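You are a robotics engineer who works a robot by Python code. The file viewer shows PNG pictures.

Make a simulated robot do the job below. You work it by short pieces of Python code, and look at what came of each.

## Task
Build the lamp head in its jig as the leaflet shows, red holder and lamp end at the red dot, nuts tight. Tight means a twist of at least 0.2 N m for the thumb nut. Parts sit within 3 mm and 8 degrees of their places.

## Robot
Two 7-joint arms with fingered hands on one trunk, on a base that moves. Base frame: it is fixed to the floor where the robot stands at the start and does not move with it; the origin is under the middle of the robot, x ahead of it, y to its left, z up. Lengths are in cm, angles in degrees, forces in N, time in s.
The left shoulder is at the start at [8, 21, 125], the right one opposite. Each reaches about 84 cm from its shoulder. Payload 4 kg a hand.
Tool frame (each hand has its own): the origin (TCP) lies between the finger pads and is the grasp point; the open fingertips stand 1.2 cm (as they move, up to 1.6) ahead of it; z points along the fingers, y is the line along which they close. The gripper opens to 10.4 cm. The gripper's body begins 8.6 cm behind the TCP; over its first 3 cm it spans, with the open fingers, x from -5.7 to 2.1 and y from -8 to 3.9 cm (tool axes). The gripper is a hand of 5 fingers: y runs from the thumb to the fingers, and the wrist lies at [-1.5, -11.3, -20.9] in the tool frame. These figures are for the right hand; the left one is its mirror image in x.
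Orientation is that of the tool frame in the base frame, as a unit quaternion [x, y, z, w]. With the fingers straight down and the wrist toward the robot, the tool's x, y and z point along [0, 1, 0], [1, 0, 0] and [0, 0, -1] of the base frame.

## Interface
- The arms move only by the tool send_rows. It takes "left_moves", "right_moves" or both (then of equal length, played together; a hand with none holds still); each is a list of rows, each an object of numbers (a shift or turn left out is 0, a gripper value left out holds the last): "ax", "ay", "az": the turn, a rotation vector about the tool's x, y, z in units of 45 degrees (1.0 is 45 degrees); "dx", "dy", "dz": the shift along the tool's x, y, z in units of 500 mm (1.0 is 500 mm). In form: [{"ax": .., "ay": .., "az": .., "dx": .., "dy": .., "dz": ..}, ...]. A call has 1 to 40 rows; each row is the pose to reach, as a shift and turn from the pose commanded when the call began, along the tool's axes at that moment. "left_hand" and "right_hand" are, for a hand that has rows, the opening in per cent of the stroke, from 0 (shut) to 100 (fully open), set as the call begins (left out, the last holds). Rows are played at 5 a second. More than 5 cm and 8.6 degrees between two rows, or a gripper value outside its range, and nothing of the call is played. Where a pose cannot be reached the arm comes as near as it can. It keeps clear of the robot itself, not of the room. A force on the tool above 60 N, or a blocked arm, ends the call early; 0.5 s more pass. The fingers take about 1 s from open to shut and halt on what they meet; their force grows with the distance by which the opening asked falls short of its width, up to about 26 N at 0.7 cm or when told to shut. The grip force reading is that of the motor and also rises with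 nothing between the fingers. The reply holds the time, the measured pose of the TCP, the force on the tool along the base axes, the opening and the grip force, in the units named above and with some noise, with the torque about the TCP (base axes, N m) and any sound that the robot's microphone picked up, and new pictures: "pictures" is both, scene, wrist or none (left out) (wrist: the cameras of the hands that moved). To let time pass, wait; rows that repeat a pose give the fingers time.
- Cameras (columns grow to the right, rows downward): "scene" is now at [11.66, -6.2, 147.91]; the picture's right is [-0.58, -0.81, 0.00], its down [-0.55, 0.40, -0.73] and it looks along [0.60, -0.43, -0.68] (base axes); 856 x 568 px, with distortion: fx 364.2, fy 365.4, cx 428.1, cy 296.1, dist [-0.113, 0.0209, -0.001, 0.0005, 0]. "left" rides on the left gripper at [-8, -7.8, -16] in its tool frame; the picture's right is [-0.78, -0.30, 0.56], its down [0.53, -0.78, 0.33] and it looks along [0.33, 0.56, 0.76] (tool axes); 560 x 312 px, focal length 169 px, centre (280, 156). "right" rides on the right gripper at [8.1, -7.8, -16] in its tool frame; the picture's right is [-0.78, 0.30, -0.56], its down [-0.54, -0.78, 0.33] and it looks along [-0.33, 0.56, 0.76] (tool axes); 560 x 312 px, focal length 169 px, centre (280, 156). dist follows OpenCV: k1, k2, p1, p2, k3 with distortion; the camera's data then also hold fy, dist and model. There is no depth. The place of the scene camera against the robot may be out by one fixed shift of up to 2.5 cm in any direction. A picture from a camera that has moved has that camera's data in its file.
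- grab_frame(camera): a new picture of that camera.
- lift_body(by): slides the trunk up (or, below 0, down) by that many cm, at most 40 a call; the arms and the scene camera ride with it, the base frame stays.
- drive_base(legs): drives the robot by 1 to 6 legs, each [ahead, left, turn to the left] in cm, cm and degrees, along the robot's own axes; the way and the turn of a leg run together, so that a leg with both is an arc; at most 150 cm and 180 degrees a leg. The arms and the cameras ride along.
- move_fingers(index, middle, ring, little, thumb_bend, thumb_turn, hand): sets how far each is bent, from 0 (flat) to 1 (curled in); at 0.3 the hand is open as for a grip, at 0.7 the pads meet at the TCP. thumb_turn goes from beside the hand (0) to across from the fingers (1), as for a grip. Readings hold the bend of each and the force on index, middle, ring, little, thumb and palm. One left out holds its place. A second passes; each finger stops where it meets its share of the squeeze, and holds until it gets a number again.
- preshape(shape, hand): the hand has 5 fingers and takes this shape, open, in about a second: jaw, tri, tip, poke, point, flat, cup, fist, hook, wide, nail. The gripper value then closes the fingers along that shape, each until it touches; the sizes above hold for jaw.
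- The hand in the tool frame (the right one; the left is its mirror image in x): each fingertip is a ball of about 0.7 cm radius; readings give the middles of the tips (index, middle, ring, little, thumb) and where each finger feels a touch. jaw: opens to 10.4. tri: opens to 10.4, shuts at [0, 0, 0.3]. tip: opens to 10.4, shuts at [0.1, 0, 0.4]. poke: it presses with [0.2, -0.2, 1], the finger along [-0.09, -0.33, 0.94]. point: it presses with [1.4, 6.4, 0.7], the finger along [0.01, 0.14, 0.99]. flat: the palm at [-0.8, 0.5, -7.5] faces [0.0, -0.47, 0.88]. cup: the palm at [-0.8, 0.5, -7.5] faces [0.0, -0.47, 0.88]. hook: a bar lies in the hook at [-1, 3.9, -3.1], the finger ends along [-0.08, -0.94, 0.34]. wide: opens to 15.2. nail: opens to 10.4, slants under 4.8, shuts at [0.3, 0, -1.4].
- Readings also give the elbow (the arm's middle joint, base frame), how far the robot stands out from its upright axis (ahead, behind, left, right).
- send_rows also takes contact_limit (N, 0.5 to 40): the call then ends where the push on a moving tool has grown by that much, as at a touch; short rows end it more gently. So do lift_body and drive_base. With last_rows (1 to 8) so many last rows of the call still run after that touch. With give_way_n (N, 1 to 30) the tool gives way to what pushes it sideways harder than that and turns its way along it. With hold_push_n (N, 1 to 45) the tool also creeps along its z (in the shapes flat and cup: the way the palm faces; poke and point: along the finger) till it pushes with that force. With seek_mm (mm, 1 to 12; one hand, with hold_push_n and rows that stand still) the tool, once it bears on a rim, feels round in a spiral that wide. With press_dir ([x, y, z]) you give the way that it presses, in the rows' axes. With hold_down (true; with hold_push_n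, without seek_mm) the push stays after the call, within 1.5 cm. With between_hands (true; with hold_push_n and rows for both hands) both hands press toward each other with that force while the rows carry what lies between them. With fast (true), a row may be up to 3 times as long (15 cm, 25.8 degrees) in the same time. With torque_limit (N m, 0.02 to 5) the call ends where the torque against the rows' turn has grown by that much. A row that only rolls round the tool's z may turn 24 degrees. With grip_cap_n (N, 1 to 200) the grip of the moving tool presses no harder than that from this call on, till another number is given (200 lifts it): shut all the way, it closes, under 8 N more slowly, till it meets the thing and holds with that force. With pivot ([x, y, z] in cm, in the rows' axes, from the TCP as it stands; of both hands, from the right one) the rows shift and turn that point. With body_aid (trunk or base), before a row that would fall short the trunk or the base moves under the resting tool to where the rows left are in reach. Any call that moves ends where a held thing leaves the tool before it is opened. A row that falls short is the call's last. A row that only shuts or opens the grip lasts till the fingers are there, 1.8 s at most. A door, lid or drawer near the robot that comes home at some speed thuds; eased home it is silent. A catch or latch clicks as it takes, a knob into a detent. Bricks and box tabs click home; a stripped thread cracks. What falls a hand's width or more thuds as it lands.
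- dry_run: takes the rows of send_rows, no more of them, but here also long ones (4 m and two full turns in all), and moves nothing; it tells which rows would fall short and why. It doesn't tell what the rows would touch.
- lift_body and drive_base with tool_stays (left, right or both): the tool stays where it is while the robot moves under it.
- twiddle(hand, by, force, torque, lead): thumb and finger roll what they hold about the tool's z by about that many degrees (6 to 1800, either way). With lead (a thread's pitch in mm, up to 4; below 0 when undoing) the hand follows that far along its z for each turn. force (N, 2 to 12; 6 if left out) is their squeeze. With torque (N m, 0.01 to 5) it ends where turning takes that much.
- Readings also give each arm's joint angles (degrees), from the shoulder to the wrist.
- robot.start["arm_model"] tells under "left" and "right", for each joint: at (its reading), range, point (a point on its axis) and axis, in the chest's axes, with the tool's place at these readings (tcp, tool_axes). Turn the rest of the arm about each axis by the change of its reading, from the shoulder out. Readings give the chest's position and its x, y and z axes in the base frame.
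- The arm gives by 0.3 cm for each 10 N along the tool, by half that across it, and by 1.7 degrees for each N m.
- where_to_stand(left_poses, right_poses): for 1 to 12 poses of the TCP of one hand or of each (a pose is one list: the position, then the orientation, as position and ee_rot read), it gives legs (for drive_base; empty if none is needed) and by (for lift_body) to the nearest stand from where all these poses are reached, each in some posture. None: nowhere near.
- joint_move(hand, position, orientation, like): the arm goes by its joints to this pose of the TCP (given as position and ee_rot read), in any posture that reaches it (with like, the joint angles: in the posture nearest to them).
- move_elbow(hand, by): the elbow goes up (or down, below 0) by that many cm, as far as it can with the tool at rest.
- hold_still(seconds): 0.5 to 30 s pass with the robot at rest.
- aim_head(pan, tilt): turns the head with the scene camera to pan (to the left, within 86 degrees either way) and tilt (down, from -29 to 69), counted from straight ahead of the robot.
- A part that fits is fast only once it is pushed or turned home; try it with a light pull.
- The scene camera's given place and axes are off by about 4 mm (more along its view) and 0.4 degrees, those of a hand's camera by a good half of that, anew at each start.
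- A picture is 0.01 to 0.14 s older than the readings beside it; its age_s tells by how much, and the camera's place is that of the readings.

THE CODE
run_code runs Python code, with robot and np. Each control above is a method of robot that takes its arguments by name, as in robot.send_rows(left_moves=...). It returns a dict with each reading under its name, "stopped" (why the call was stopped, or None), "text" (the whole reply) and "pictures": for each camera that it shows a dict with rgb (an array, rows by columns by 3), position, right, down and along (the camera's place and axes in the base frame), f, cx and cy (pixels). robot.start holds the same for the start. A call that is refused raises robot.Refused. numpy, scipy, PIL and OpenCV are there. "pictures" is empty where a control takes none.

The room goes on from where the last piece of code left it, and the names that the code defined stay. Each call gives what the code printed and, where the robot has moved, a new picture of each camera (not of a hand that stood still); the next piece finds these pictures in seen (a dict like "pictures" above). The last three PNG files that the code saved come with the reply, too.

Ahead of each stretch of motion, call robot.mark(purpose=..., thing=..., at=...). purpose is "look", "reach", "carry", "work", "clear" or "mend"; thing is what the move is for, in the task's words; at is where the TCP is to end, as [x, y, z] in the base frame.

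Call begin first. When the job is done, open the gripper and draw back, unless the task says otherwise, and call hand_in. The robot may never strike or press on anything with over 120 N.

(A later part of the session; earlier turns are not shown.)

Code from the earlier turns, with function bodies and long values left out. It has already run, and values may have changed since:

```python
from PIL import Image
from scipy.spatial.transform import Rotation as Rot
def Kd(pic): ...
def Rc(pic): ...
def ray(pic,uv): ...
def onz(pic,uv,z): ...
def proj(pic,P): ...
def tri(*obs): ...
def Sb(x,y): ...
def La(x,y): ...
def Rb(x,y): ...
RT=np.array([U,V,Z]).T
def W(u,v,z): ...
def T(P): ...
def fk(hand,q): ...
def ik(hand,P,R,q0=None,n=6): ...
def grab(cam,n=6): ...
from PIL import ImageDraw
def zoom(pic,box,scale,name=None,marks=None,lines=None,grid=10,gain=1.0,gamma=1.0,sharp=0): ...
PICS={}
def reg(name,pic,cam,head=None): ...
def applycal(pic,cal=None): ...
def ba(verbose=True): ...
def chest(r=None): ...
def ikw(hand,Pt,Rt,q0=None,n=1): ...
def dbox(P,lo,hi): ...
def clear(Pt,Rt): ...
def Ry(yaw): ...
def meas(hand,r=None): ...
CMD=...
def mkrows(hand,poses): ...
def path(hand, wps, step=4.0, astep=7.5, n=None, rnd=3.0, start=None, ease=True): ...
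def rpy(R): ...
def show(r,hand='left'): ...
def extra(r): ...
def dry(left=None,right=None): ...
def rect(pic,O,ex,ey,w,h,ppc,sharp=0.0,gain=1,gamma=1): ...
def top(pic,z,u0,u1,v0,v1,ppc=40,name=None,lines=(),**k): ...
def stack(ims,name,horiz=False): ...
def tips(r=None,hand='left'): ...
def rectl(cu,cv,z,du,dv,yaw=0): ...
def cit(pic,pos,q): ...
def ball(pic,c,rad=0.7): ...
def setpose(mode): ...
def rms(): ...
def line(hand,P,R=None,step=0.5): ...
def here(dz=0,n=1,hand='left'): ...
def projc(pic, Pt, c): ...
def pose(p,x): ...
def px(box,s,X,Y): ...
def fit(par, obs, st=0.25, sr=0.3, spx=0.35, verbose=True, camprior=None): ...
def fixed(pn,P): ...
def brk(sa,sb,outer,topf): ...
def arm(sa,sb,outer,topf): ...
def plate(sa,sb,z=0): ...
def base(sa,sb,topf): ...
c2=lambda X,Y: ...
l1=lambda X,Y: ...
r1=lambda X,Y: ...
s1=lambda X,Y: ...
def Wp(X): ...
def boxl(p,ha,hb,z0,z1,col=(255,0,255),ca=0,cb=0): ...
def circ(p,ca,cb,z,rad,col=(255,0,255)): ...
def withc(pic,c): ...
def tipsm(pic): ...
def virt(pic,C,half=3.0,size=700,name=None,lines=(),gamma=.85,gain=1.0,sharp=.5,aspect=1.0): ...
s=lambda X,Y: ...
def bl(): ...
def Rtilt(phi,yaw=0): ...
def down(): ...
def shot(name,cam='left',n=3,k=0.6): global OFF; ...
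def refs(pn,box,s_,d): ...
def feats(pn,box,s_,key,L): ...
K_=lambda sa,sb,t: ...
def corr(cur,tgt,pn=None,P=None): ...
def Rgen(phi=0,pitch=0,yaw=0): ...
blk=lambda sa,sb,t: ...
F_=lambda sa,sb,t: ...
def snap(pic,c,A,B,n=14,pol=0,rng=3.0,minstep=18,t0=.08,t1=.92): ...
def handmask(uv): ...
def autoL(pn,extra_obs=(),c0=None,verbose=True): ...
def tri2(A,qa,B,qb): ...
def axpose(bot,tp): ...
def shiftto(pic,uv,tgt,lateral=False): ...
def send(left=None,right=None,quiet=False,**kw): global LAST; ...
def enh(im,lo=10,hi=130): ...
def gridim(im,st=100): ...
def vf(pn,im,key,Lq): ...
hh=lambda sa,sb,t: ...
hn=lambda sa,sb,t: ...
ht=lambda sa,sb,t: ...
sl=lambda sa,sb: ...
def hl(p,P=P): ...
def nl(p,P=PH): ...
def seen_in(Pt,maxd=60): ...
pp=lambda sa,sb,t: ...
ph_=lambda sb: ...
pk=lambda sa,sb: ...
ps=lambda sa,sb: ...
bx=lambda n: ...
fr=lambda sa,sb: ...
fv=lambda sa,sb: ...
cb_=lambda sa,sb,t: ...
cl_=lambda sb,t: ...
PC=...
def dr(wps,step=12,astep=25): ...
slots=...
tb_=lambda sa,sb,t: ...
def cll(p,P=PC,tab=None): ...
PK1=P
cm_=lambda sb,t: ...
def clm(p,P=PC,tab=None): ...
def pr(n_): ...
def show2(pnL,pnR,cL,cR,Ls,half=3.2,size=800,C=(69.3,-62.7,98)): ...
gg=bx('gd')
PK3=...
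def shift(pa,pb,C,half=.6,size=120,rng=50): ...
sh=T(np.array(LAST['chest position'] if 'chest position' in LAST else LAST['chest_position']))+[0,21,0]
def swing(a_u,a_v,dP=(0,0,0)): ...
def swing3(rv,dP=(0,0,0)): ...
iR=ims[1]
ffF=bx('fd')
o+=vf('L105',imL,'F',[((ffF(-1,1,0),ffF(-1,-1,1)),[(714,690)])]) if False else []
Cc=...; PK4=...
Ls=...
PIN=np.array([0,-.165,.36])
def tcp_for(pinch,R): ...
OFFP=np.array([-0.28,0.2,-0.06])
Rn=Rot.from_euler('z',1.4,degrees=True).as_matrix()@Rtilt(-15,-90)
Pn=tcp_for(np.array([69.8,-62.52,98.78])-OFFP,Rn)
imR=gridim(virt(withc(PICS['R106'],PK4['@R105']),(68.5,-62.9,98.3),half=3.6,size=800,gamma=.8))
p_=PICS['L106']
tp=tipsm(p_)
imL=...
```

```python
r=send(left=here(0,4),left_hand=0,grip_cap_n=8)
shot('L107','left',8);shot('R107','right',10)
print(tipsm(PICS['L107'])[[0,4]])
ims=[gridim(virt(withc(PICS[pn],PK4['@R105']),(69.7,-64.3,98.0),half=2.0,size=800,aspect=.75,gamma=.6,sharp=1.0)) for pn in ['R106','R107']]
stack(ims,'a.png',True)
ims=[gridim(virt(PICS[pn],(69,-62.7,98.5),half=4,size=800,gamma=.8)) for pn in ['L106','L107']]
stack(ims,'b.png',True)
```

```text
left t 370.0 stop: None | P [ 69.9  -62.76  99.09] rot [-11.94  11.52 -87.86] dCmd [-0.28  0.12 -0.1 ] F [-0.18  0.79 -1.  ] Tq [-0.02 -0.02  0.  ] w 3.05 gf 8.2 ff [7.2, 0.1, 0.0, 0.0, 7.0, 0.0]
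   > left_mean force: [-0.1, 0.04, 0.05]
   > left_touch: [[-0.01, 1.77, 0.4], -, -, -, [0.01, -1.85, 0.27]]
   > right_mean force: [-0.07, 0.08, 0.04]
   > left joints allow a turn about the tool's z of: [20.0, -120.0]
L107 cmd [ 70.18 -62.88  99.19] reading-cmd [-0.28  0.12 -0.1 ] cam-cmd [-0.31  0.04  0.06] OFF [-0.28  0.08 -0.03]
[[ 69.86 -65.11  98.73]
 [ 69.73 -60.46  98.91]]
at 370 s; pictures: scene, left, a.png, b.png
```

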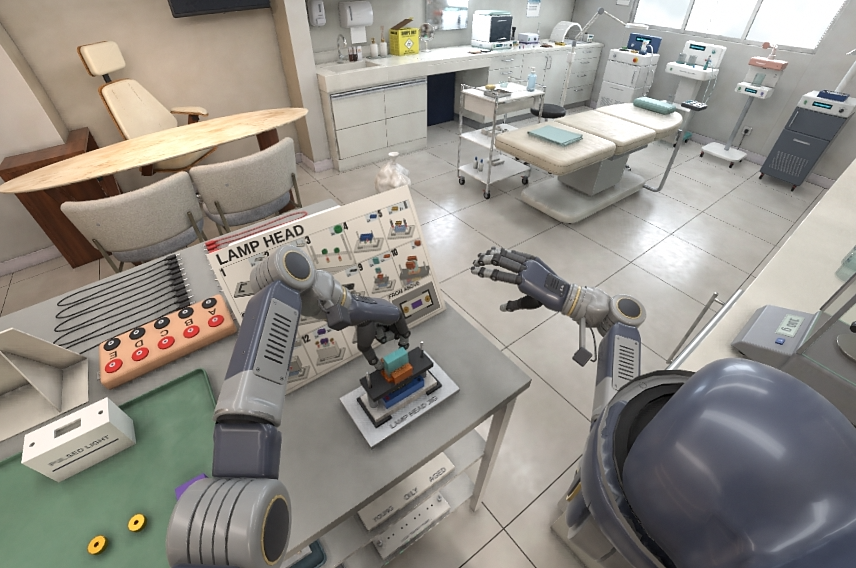

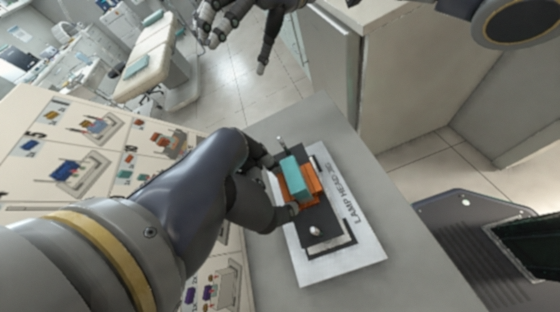

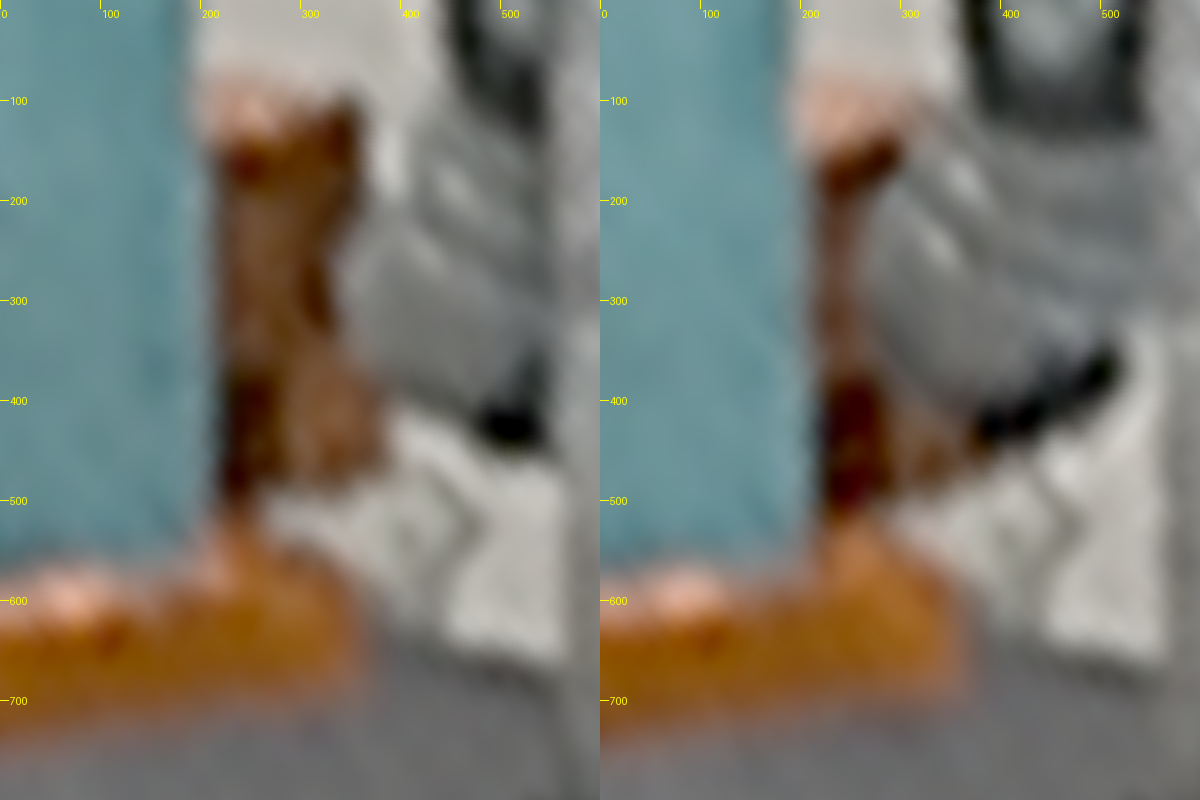

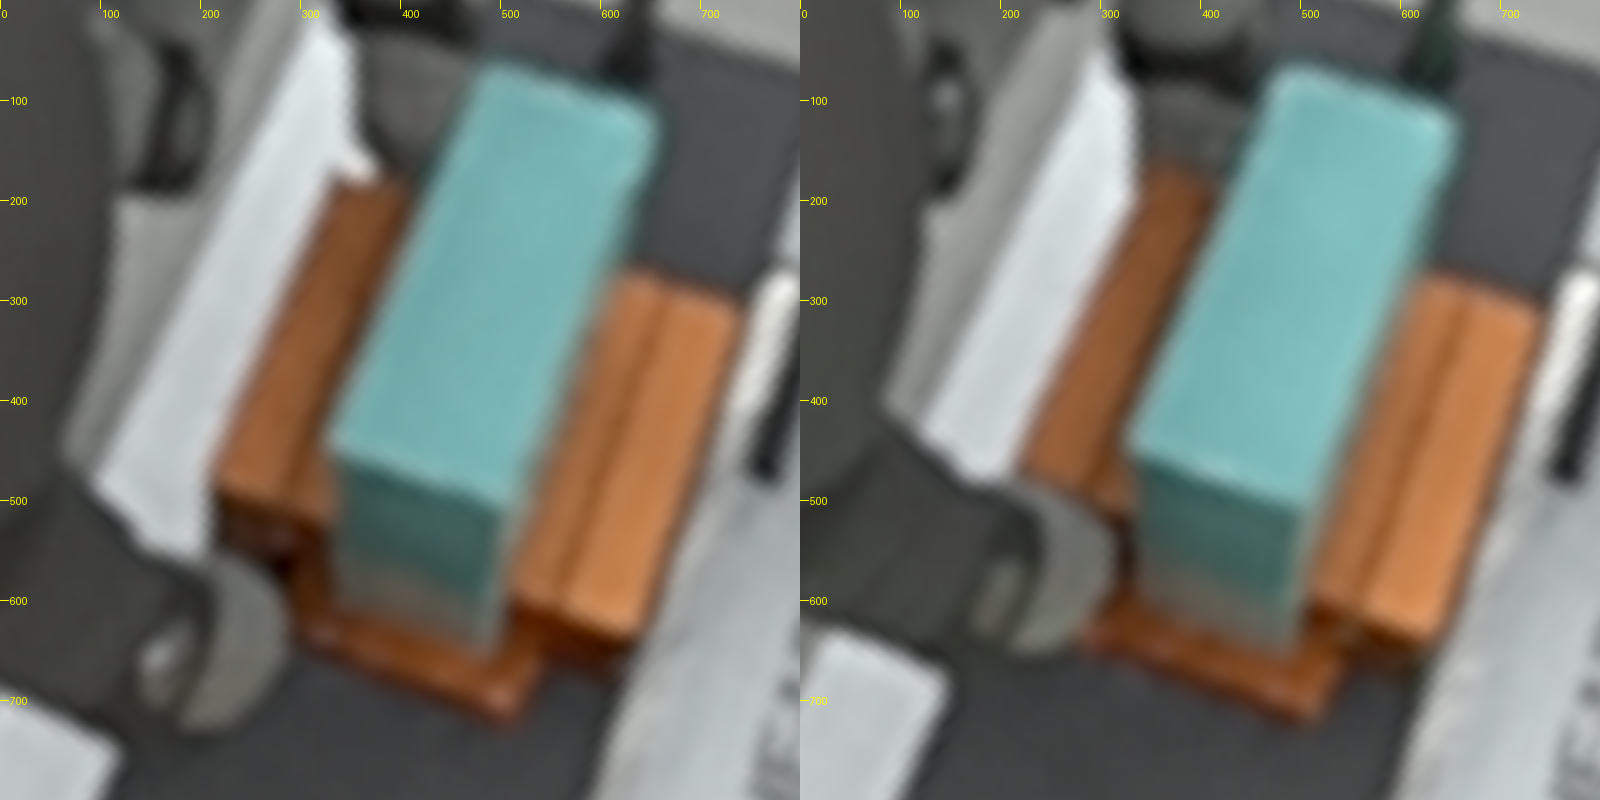

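```python
P0,R0c=CMD['left'];PIN=np.array([0,-.02,.34])
def swing3(rv,dP=(0,0,0)):
    dR=Rot.from_rotvec(rv,degrees=True).as_matrix();piv=P0+R0c@PIN
    return piv+dR@(P0-piv)+np.array(dP),dR@R0c
rv=np.array([0.3,5.5,-1.2])
Pn,Rn=swing3(rv,(.08,0,-.75))
robot.mark(purpose='carry',thing='rear clamp',at=[float(x) for x in W(*Pn)])
rows=[swing3(rv*0,(0.02,0,.2)),swing3(rv*.4,(0.06,0,.25)),swing3(rv*.8,(0.08,0,.25)),swing3(rv,(0.08,0,.22))]+[swing3(rv,(0.08,0,.22-.1*i)) for i in range(1,12)]
r=send(left=rows,contact_limit=3.0)
print(CMD['left'][0],P0)
shot('L108','left',8);shot('R108','right',10)
ims=[gridim(virt(withc(PICS[pn],PK4['@R105']),(69.7,-64.3,98.0),half=2.0,size=800,aspect=.75,gamma=.6,sharp=1.0)) for pn in ['R107','R108']]
stack(ims,'a.png',True)
ims=[gridim(virt(PICS[pn],(69,-62.7,98.5),half=4,size=800,gamma=.8)) for pn in ['L107','L108']]
stack(ims,'b.png',True)
```

```text
left t 372.8 stop: stopped in row 11 (left hand): the force on the tool changed by as much as was asked; the commanded pose now lies on the row's line, as far along as the tool got | P [ 70.12 -62.93  98.98] rot [-15.79  15.97 -88.7 ] dCmd [-0.17 -0.04 -0.03] F [0.58 1.06 1.8 ] Tq [-0.02 -0.03 -0.01] w 3.03 gf 8.1 ff [7.2, 0.1, 0.0, 0.0, 7.3, 0.1]
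   > left_touch: [[0.03, 1.81, 0.38], -, -, -, [-0.06, -1.8, 0.31]]
   > left joints allow a turn about the tool's z of: [0.0, -110.0]
   > stopped in row 11 (left hand): the force on the tool changed by as much as was asked; the commanded pose now lies on the row's line, as far along as the tool got
[ 70.29 -62.89  99.01] [ 70.18 -62.88  99.19]
L108 cmd [ 70.29 -62.89  99.01] reading-cmd [-0.17 -0.04 -0.03] cam-cmd [-0.23  0.13 -0.04] OFF [-0.23  0.06 -0.03]
at 373 s; pictures: scene, left, a.png, b.png
```

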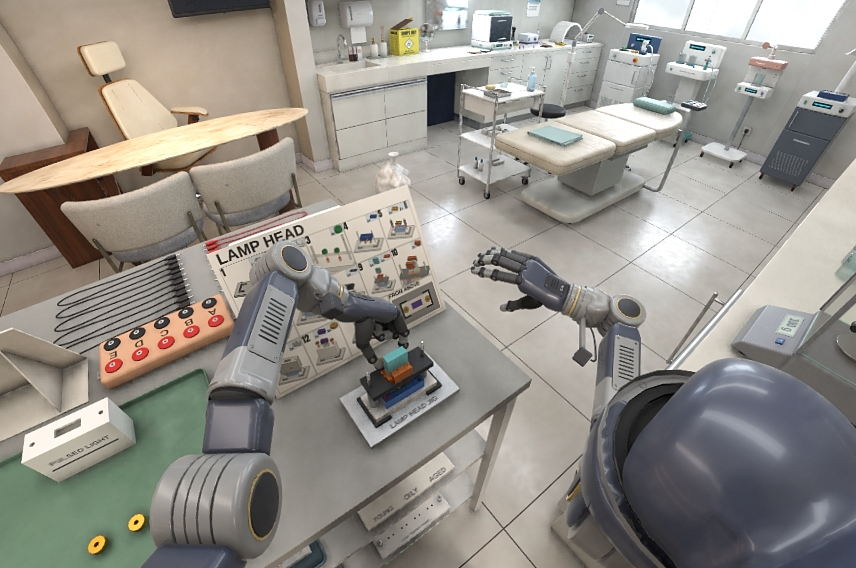

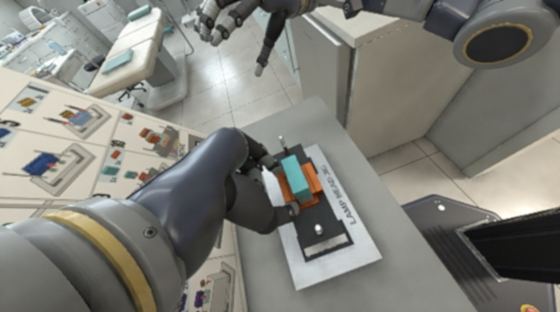

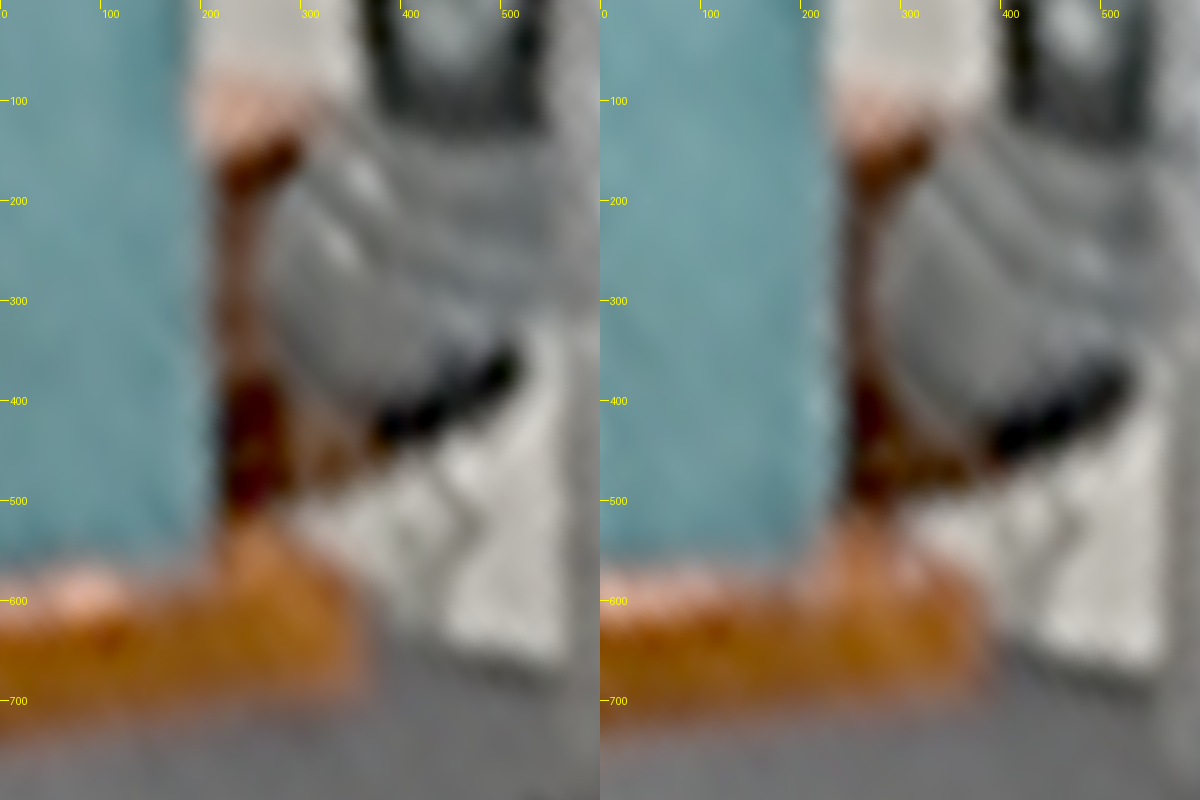

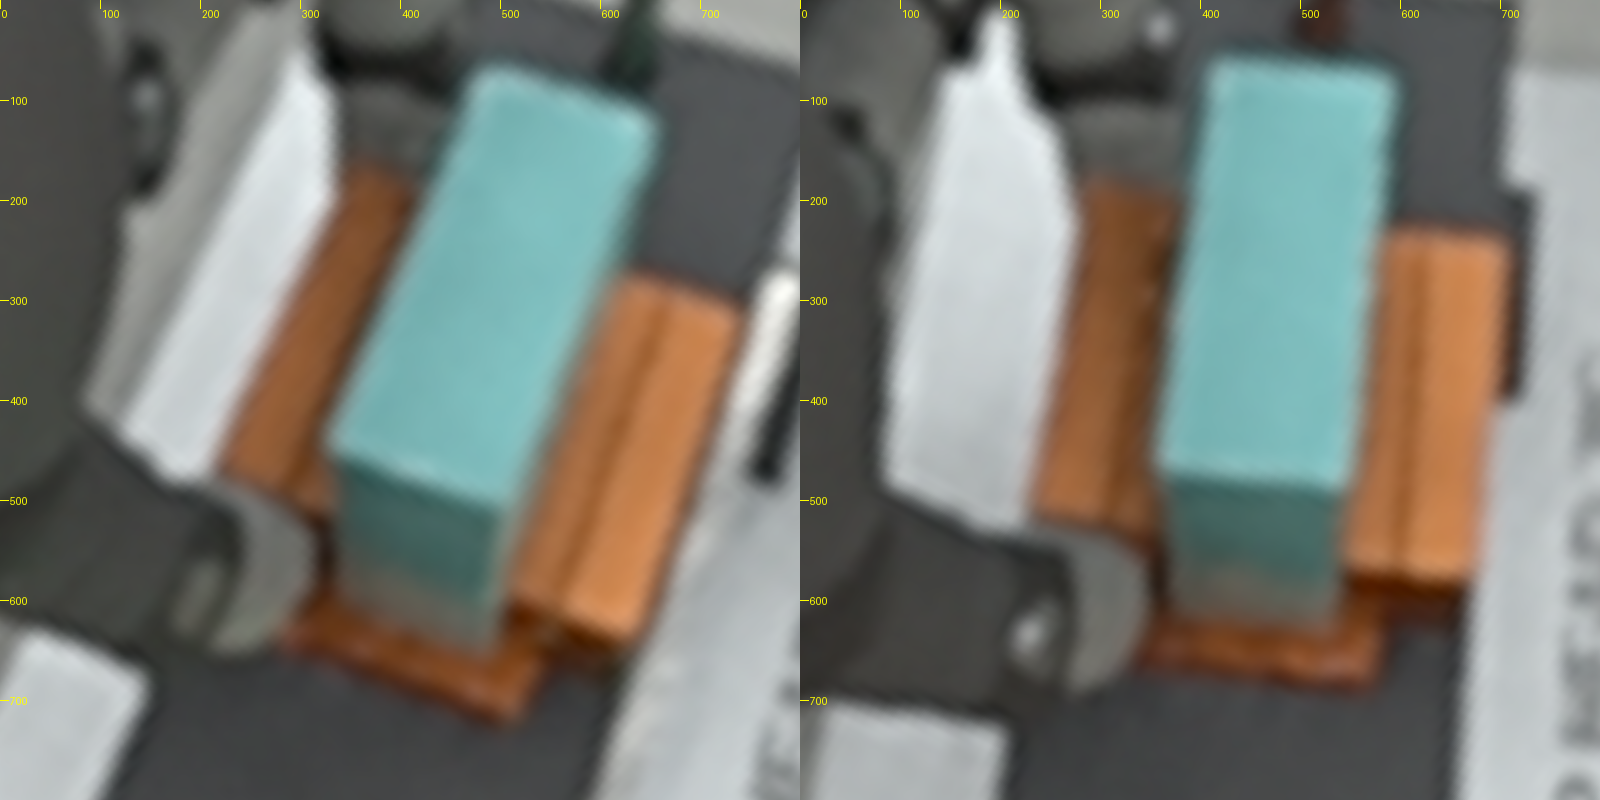

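```python
print([(k,d) for k,d,_,_ in seen_in((69.95,-62.66,96.72),35)][-40:])
ims=[]
for pn in ['L82','L83','L84','L85','L86','L87','L88','L91']:
    if pn in PICS:
        try:
            im=top(PICS[pn],96.72,65,71.2,-66.2,-59.2,60)
            im=Image.fromarray((255*(np.array(im)/255.)**.6).astype(np.uint8));ImageDraw.Draw(im).text((200,20),pn+' '+str(np.round(T(PICS[pn]['position']))));ims.append(im)
        except Exception as e: print(pn,e)
stack(ims[:4],'a.png',True);stack(ims[4:],'b.png',True)
gridim(virt(withc(PICS['R91'],PK1['@R91']),(66,-62.6,98),half=2.5,size=800,gamma=.6,sharp=1.0)).save('c.png')
```

```text
[('L80', 20), ('R80', 32), ('L81', 20), ('R81', 32), ('L82', 20), ('R82', 32), ('L83', 23), ('R83', 32), ('R84', 32), ('R85', 32), ('L87', 24), ('R87', 32), ('L88', 24), ('R88', 32), ('R89', 32), ('L91', 24), ('R91', 32), ('L92', 23), ('R92', 32), ('R93', 32), ('L99', 22), ('R99', 32), ('L100', 22), ('R100', 32), ('L101', 22), ('R101', 32), ('L102', 22), ('R102', 32), ('L103', 22), ('R103', 32), ('L104', 22), ('R104', 32), ('L105', 22), ('R105', 32), ('L106', 22), ('R106', 32), ('L107', 22), ('R107', 32), ('L108', 22), ('R108', 32)]
at 373 s; pictures: a.png, b.png, c.png
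```

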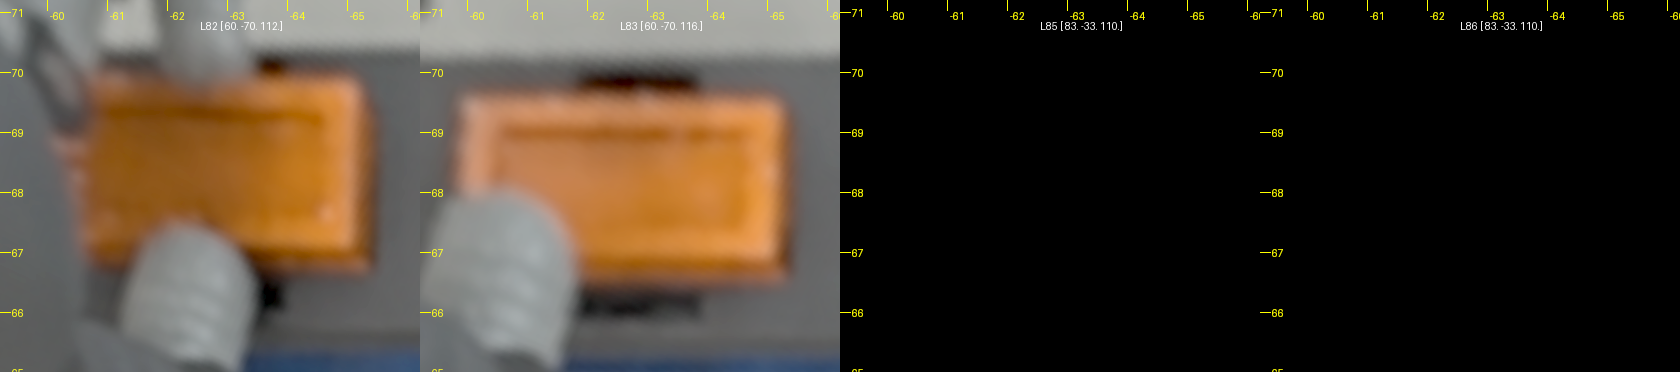

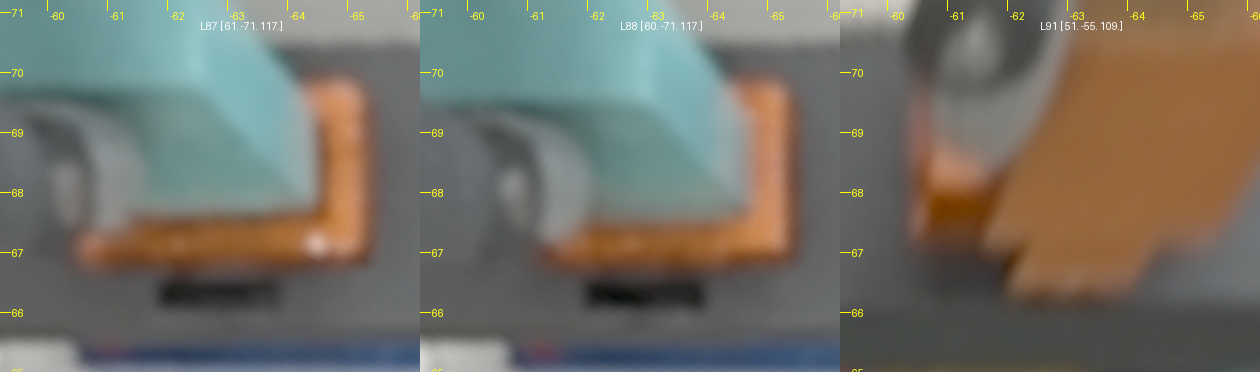

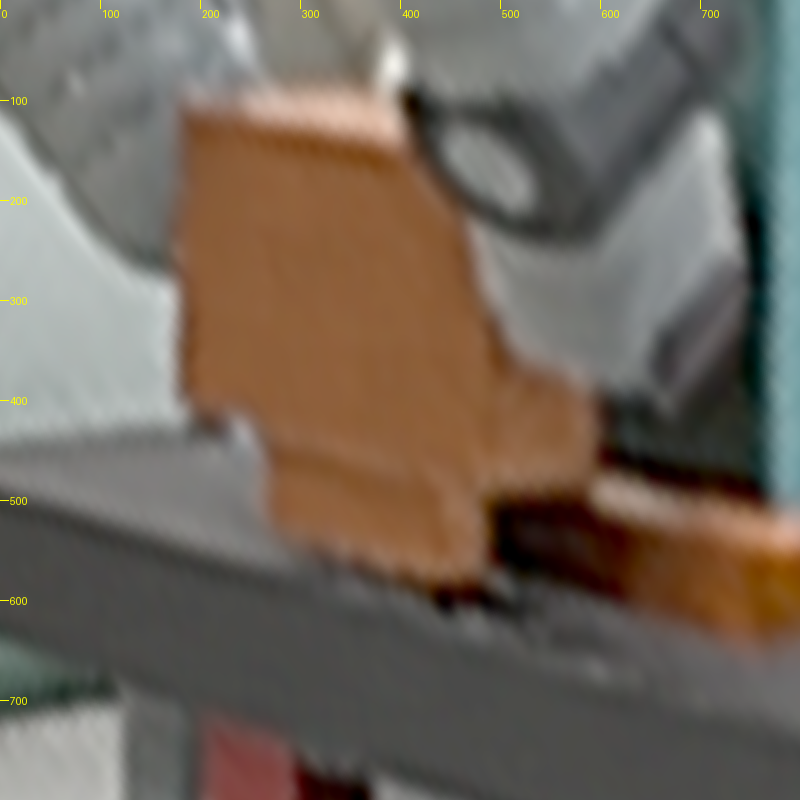

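```python
imL=gridim(virt(PICS['L108'],(68.3,-62.7,97.8),half=7,size=1100,gamma=.8));imR=gridim(virt(PICS['R108'],(68.2,-63.2,98.2),half=4.4,size=1100,gamma=.8))
imL.save('a.png');imR.save('b.png')
```

```text
at 373 s; pictures: a.png, b.png
```

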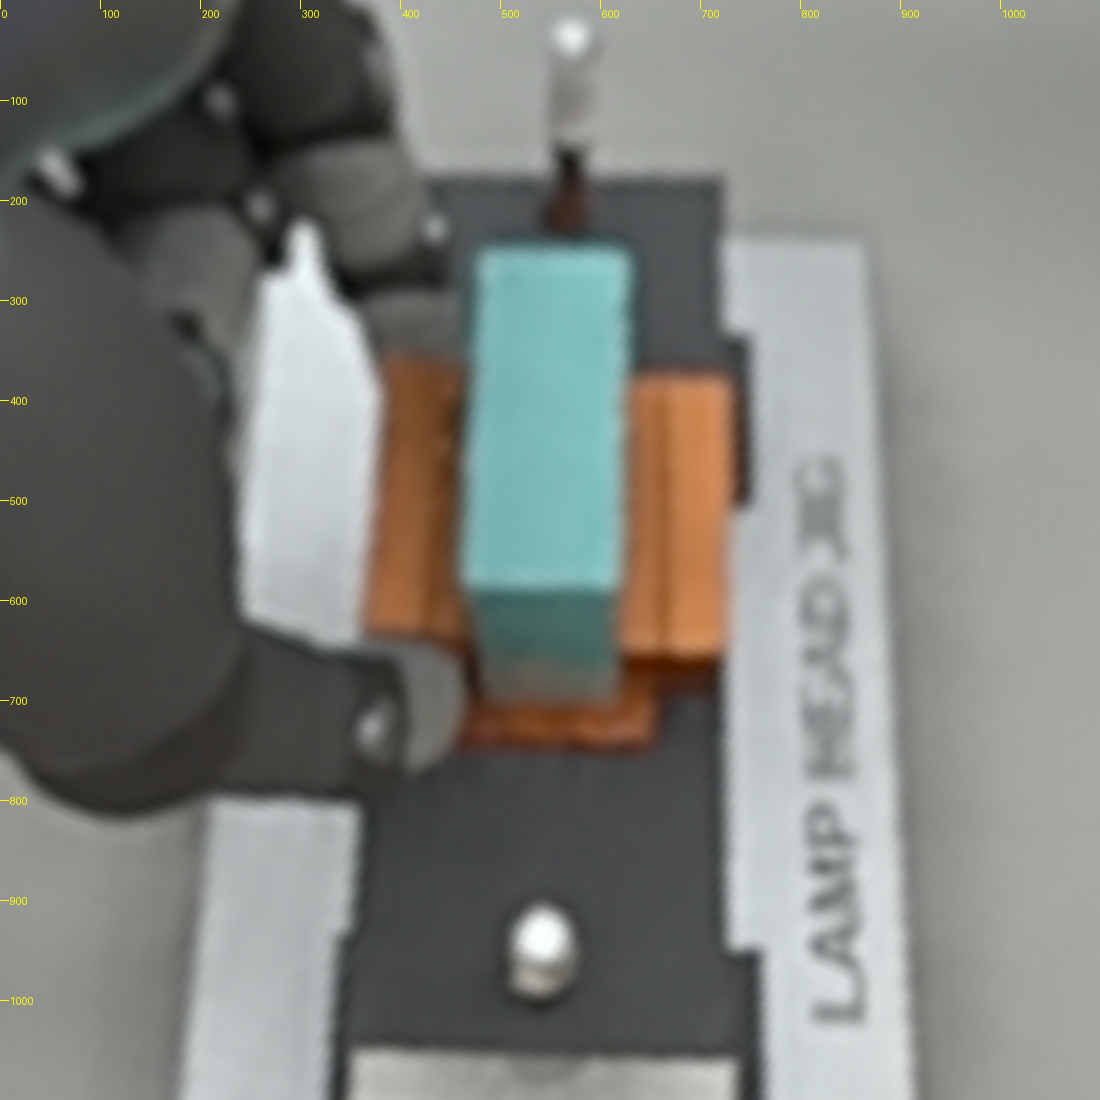

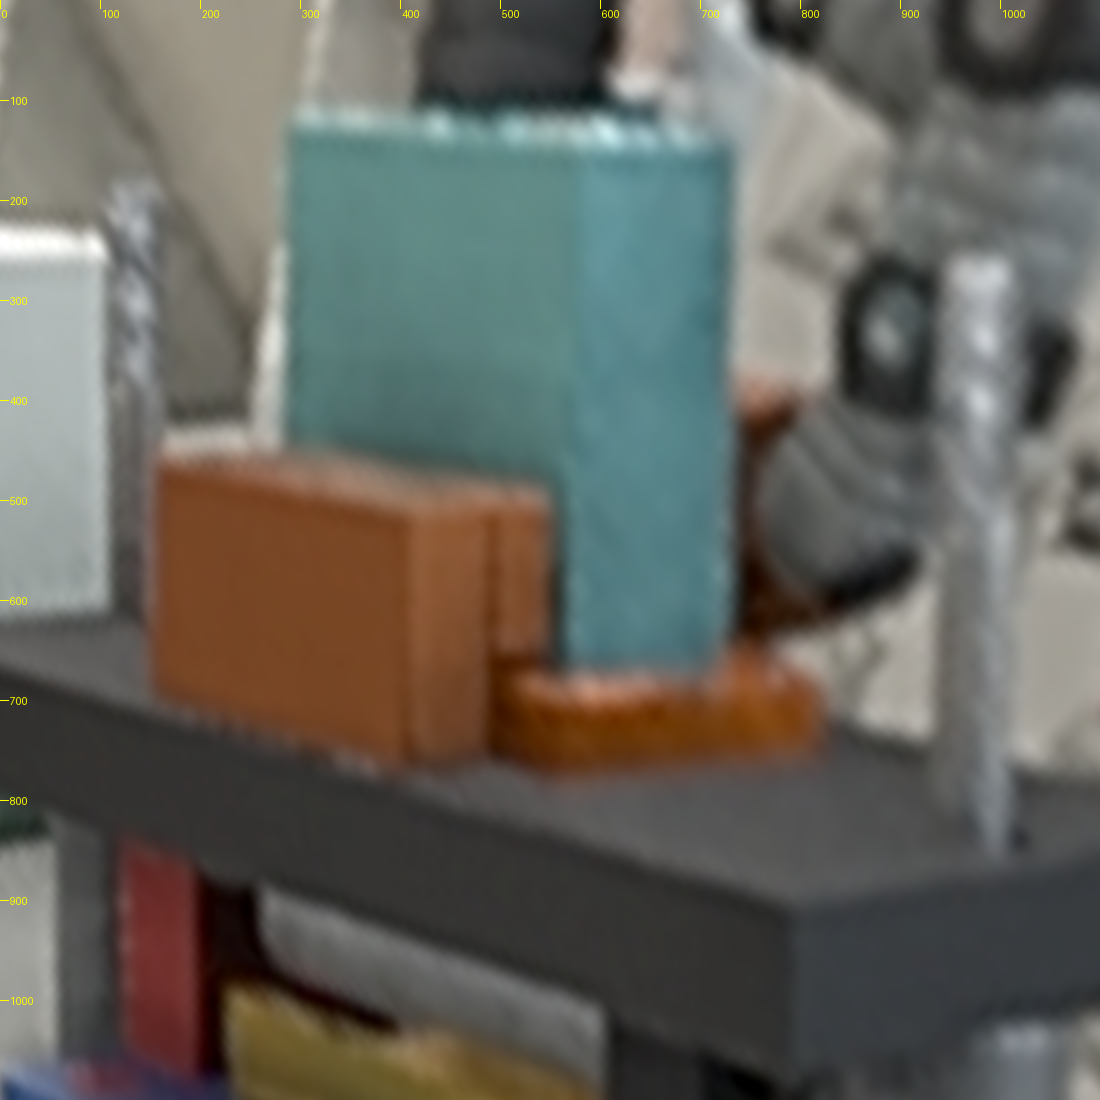

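```python
r=robot.hold_still(seconds=0.6);LAST=r
print(r['text'][:420]);print({k:v for k,v in r.items() if 'mean' in k})
print(RT.T@np.array(r.get('left_mean force',r['left_ft_force'])))
```

```text
t: 373.4
left_position: [44.81, -82.87, 98.97]
left_ee_rot: [0.97, -0.166, -0.173, -0.031]
left_ft_force: [-0.1, -0.6, 2.5]
left_mean force: [0.28, 0.25, 1.91]
left_ft_torque: [-0.04, -0.01, 0.01]
left_grip_width: 3.03
left_grip_force: 7.9
left_shape: tip
left_bend: [0.57, 1.0, 1.0, 1.0, 0.59, 1.0]
left_finger forces: [7.3, 0.0, 0.0, 0.1, 7.3, 0.0]
left_fingertips: [[0.01, 2.3, 0.44], [0.85, -0.3, -5.78], [2.5, -0.49
{'left_mean force': [0.28, 0.25, 1.91], 'right_mean force': [0.21, -0.01, 0.2]}
[0.18 0.33 1.91]
at 373 s; pictures: scene
```

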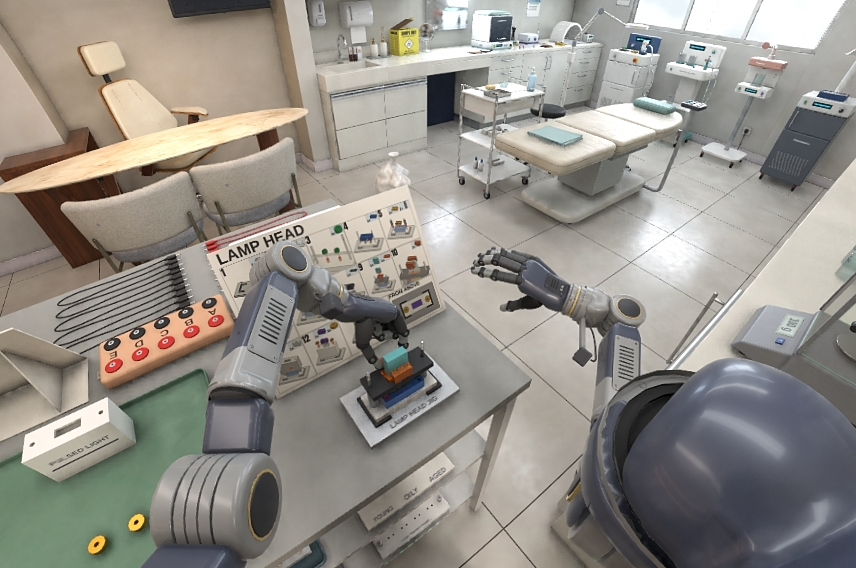

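```python
P0,R0c=CMD['left'];z0=meas('left')[0][2]
robot.mark(purpose='work',thing='rear clamp',at=[float(x) for x in W(P0[0]-.05,P0[1],P0[2]-.65)])
k=0
for call in range(3):
    zc=CMD['left'][0][2]-P0[2];rows=[]
    for i in range(6):
        k+=1;t=k/18
        rows.append(swing3([0,5*t,0],(-0.1*min(1,2*t),0.14*np.sin(2*np.pi*k/6),zc)))
    r=send(left=rows,hold_push_n=1.2,press_dir=down())
    dz=meas('left')[0][2]-z0;print('dz',dz)
    if dz<-0.15 or r['stopped']: break
shot('L109','left',8);shot('R109','right',10)
ims=[gridim(virt(withc(PICS[pn],PK4['@R105']),(69.7,-64.3,98.0),half=2.0,size=800,aspect=.75,gamma=.6,sharp=1.0)) for pn in ['R108','R109']]
stack(ims,'a.png',True)
ims=[gridim(virt(PICS[pn],(69,-62.7,98.5),half=4,size=800,gamma=.8)) for pn in ['L108','L109']]
stack(ims,'b.png',True)
```

```text
left t 375.0 stop: None | P [ 70.11 -62.93  99.  ] rot [-17.19  17.1  -88.57] dCmd [-0.12 -0.04 -0.03] F [-0.04 -1.08  1.2 ] Tq [-0.03 -0.03  0.  ] w 3.03 gf 8.6 ff [7.7, 0.1, 0.0, 0.1, 7.0, 0.0]
   > left_touch: [[0.09, 1.8, 0.36], -, -, -, [0.01, -1.79, 0.32]]
   > left joints allow a turn about the tool's z of: [0.0, -110.0]
dz 0.030000000000001137
left t 376.6 stop: None | P [ 70.08 -62.94  98.97] rot [-18.3   18.67 -88.32] dCmd [-0.13 -0.05 -0.03] F [ 0.75 -0.9   2.3 ] Tq [ 0.01  0.03 -0.01] w 3.03 gf 8.1 ff [7.5, 0.0, 0.1, 0.1, 7.1, 0.0]
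   > left_touch: [[0.04, 1.88, 0.43], -, -, -, [0.01, -1.86, 0.33]]
   > left joints allow a turn about the tool's z of: [0.0, -110.0]
dz 0.0
left t 378.2 stop: None | P [ 70.22 -62.97  99.  ] rot [-19.63  19.93 -88.29] dCmd [ 0.   -0.08 -0.03] F [-0.63 -0.01 -0.5 ] Tq [ 0.01  0.04 -0.01] w 3.18 gf 7.6 ff [7.5, 0.1, 0.1, 0.0, 6.8, 0.0]
   > left_touch: [[-0.15, 1.77, 0.33], -, -, -, [0.03, -1.83, 0.26]]
   > left joints allow a turn about the tool's z of: [0.0, -110.0]
dz 0.030000000000001137
L109 cmd [ 70.22 -62.89  99.03] reading-cmd [ 0.   -0.08 -0.03] cam-cmd [-0.16 -0.04 -0.14] OFF [-0.14 -0.01 -0.07]
at 378 s; pictures: scene, left, a.png, b.png
```

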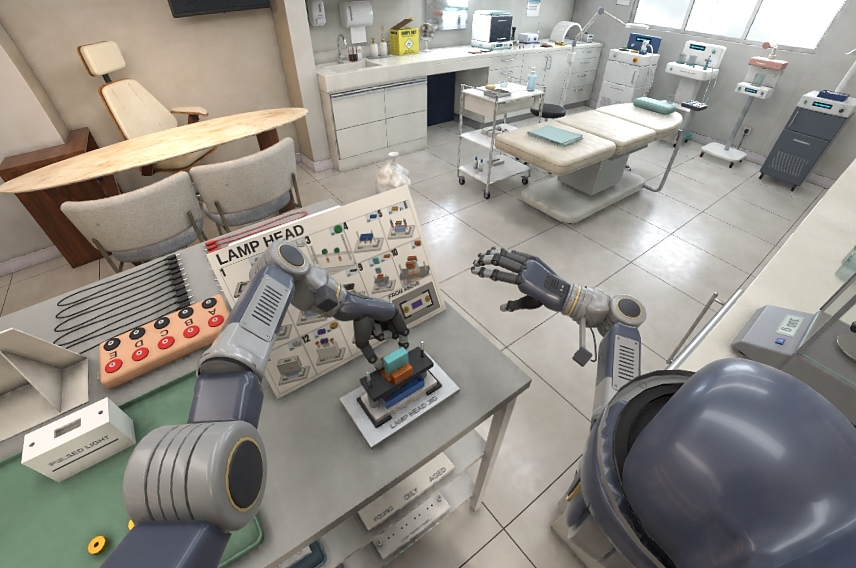

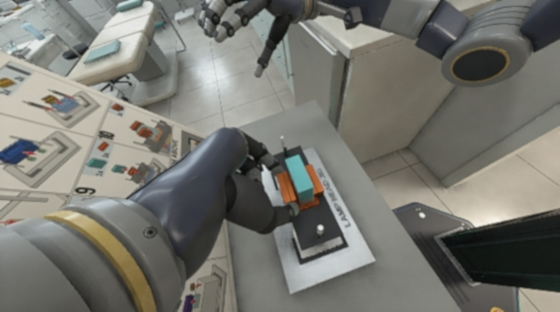

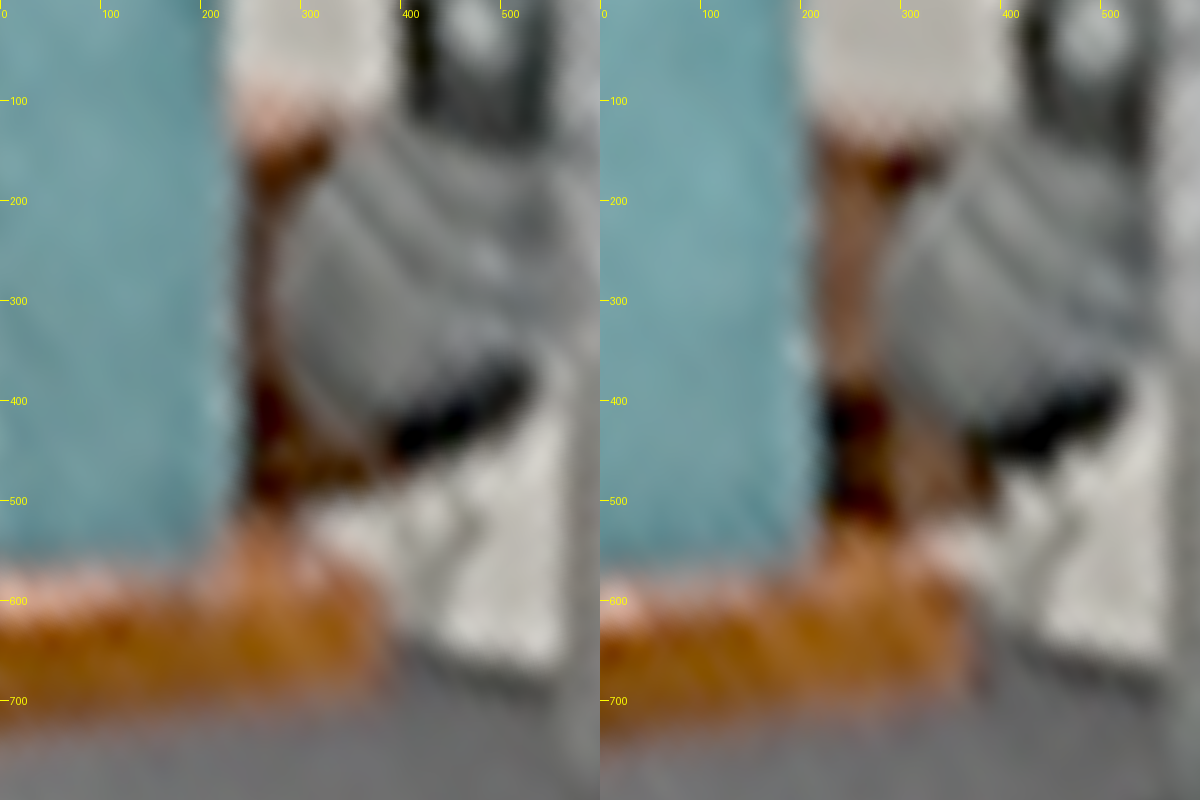

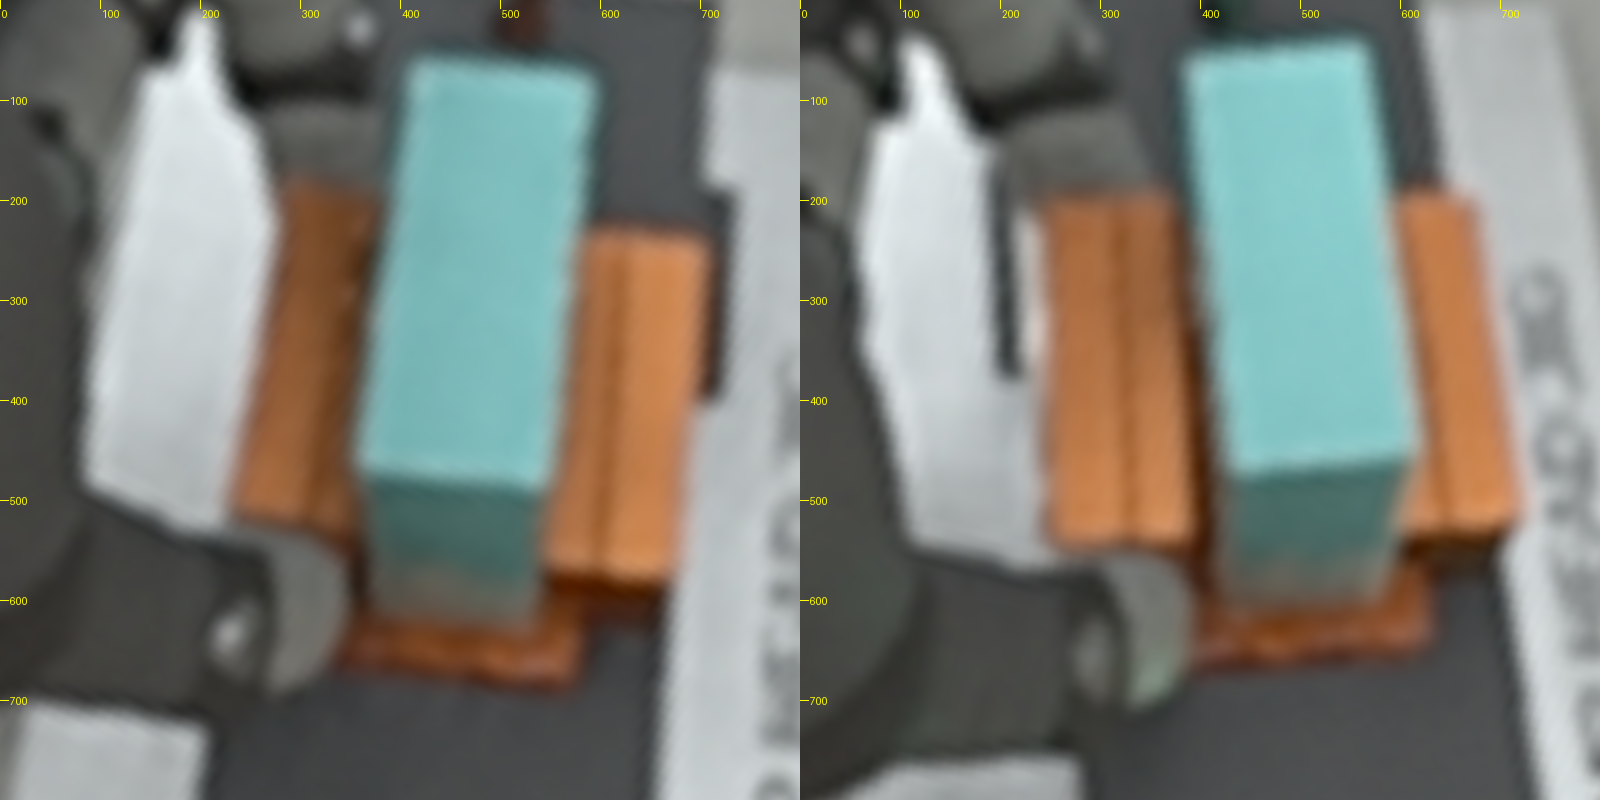

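```python
P0,R0c=CMD['left']
robot.mark(purpose='carry',thing='rear clamp',at=[float(x) for x in W(P0[0]-.05,P0[1],P0[2]-.7)])
rows=[swing3([0,-2*min(1,i/6),0],(-0.05*min(1,i/6),0,-0.1*i)) for i in range(1,10)]
r=send(left=rows,contact_limit=3.0)
print(CMD['left'][0]-P0)
shot('L110','left',8);shot('R110','right',10)
ims=[gridim(virt(withc(PICS[pn],PK4['@R105']),(68.5,-63.5,98.0),half=3.2,size=800,gamma=.6,sharp=1.0)) for pn in ['R109','R110']]
stack(ims,'a.png',True)
ims=[gridim(virt(PICS[pn],(69,-62.7,98.5),half=4,size=800,gamma=.8)) for pn in ['L109','L110']]
stack(ims,'b.png',True)
```

```text
left t 380.5 stop: stopped in row 9 (left hand): the force on the tool changed by as much as was asked; the commanded pose now lies on the row's line, as far along as the tool got | P [ 70.03 -62.8   98.44] rot [-18.6   18.73 -88.43] dCmd [-0.13  0.09 -0.07] F [-0.61  0.21  0.9 ] Tq [-0.01 -0.   -0.01] w 3.19 gf 8.0 ff [9.0, 0.0, 0.0, 0.0, 7.4, 0.0]
   > left_touch: [[-0.16, 1.93, 0.49], -, -, -, [-0.09, -1.8, 0.33]]
   > left joints allow a turn about the tool's z of: [0.0, -110.0]
   > stopped in row 9 (left hand): the force on the tool changed by as much as was asked; the commanded pose now lies on the row's line, as far along as the tool got
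[-0.06  0.   -0.53]
L110 cmd [ 70.15 -62.89  98.51] reading-cmd [-0.13  0.09 -0.07] cam-cmd [-0.26 -0.16  0.09] OFF [-0.17 -0.03 -0.02]
at 381 s; pictures: scene, left, a.png, b.png
```

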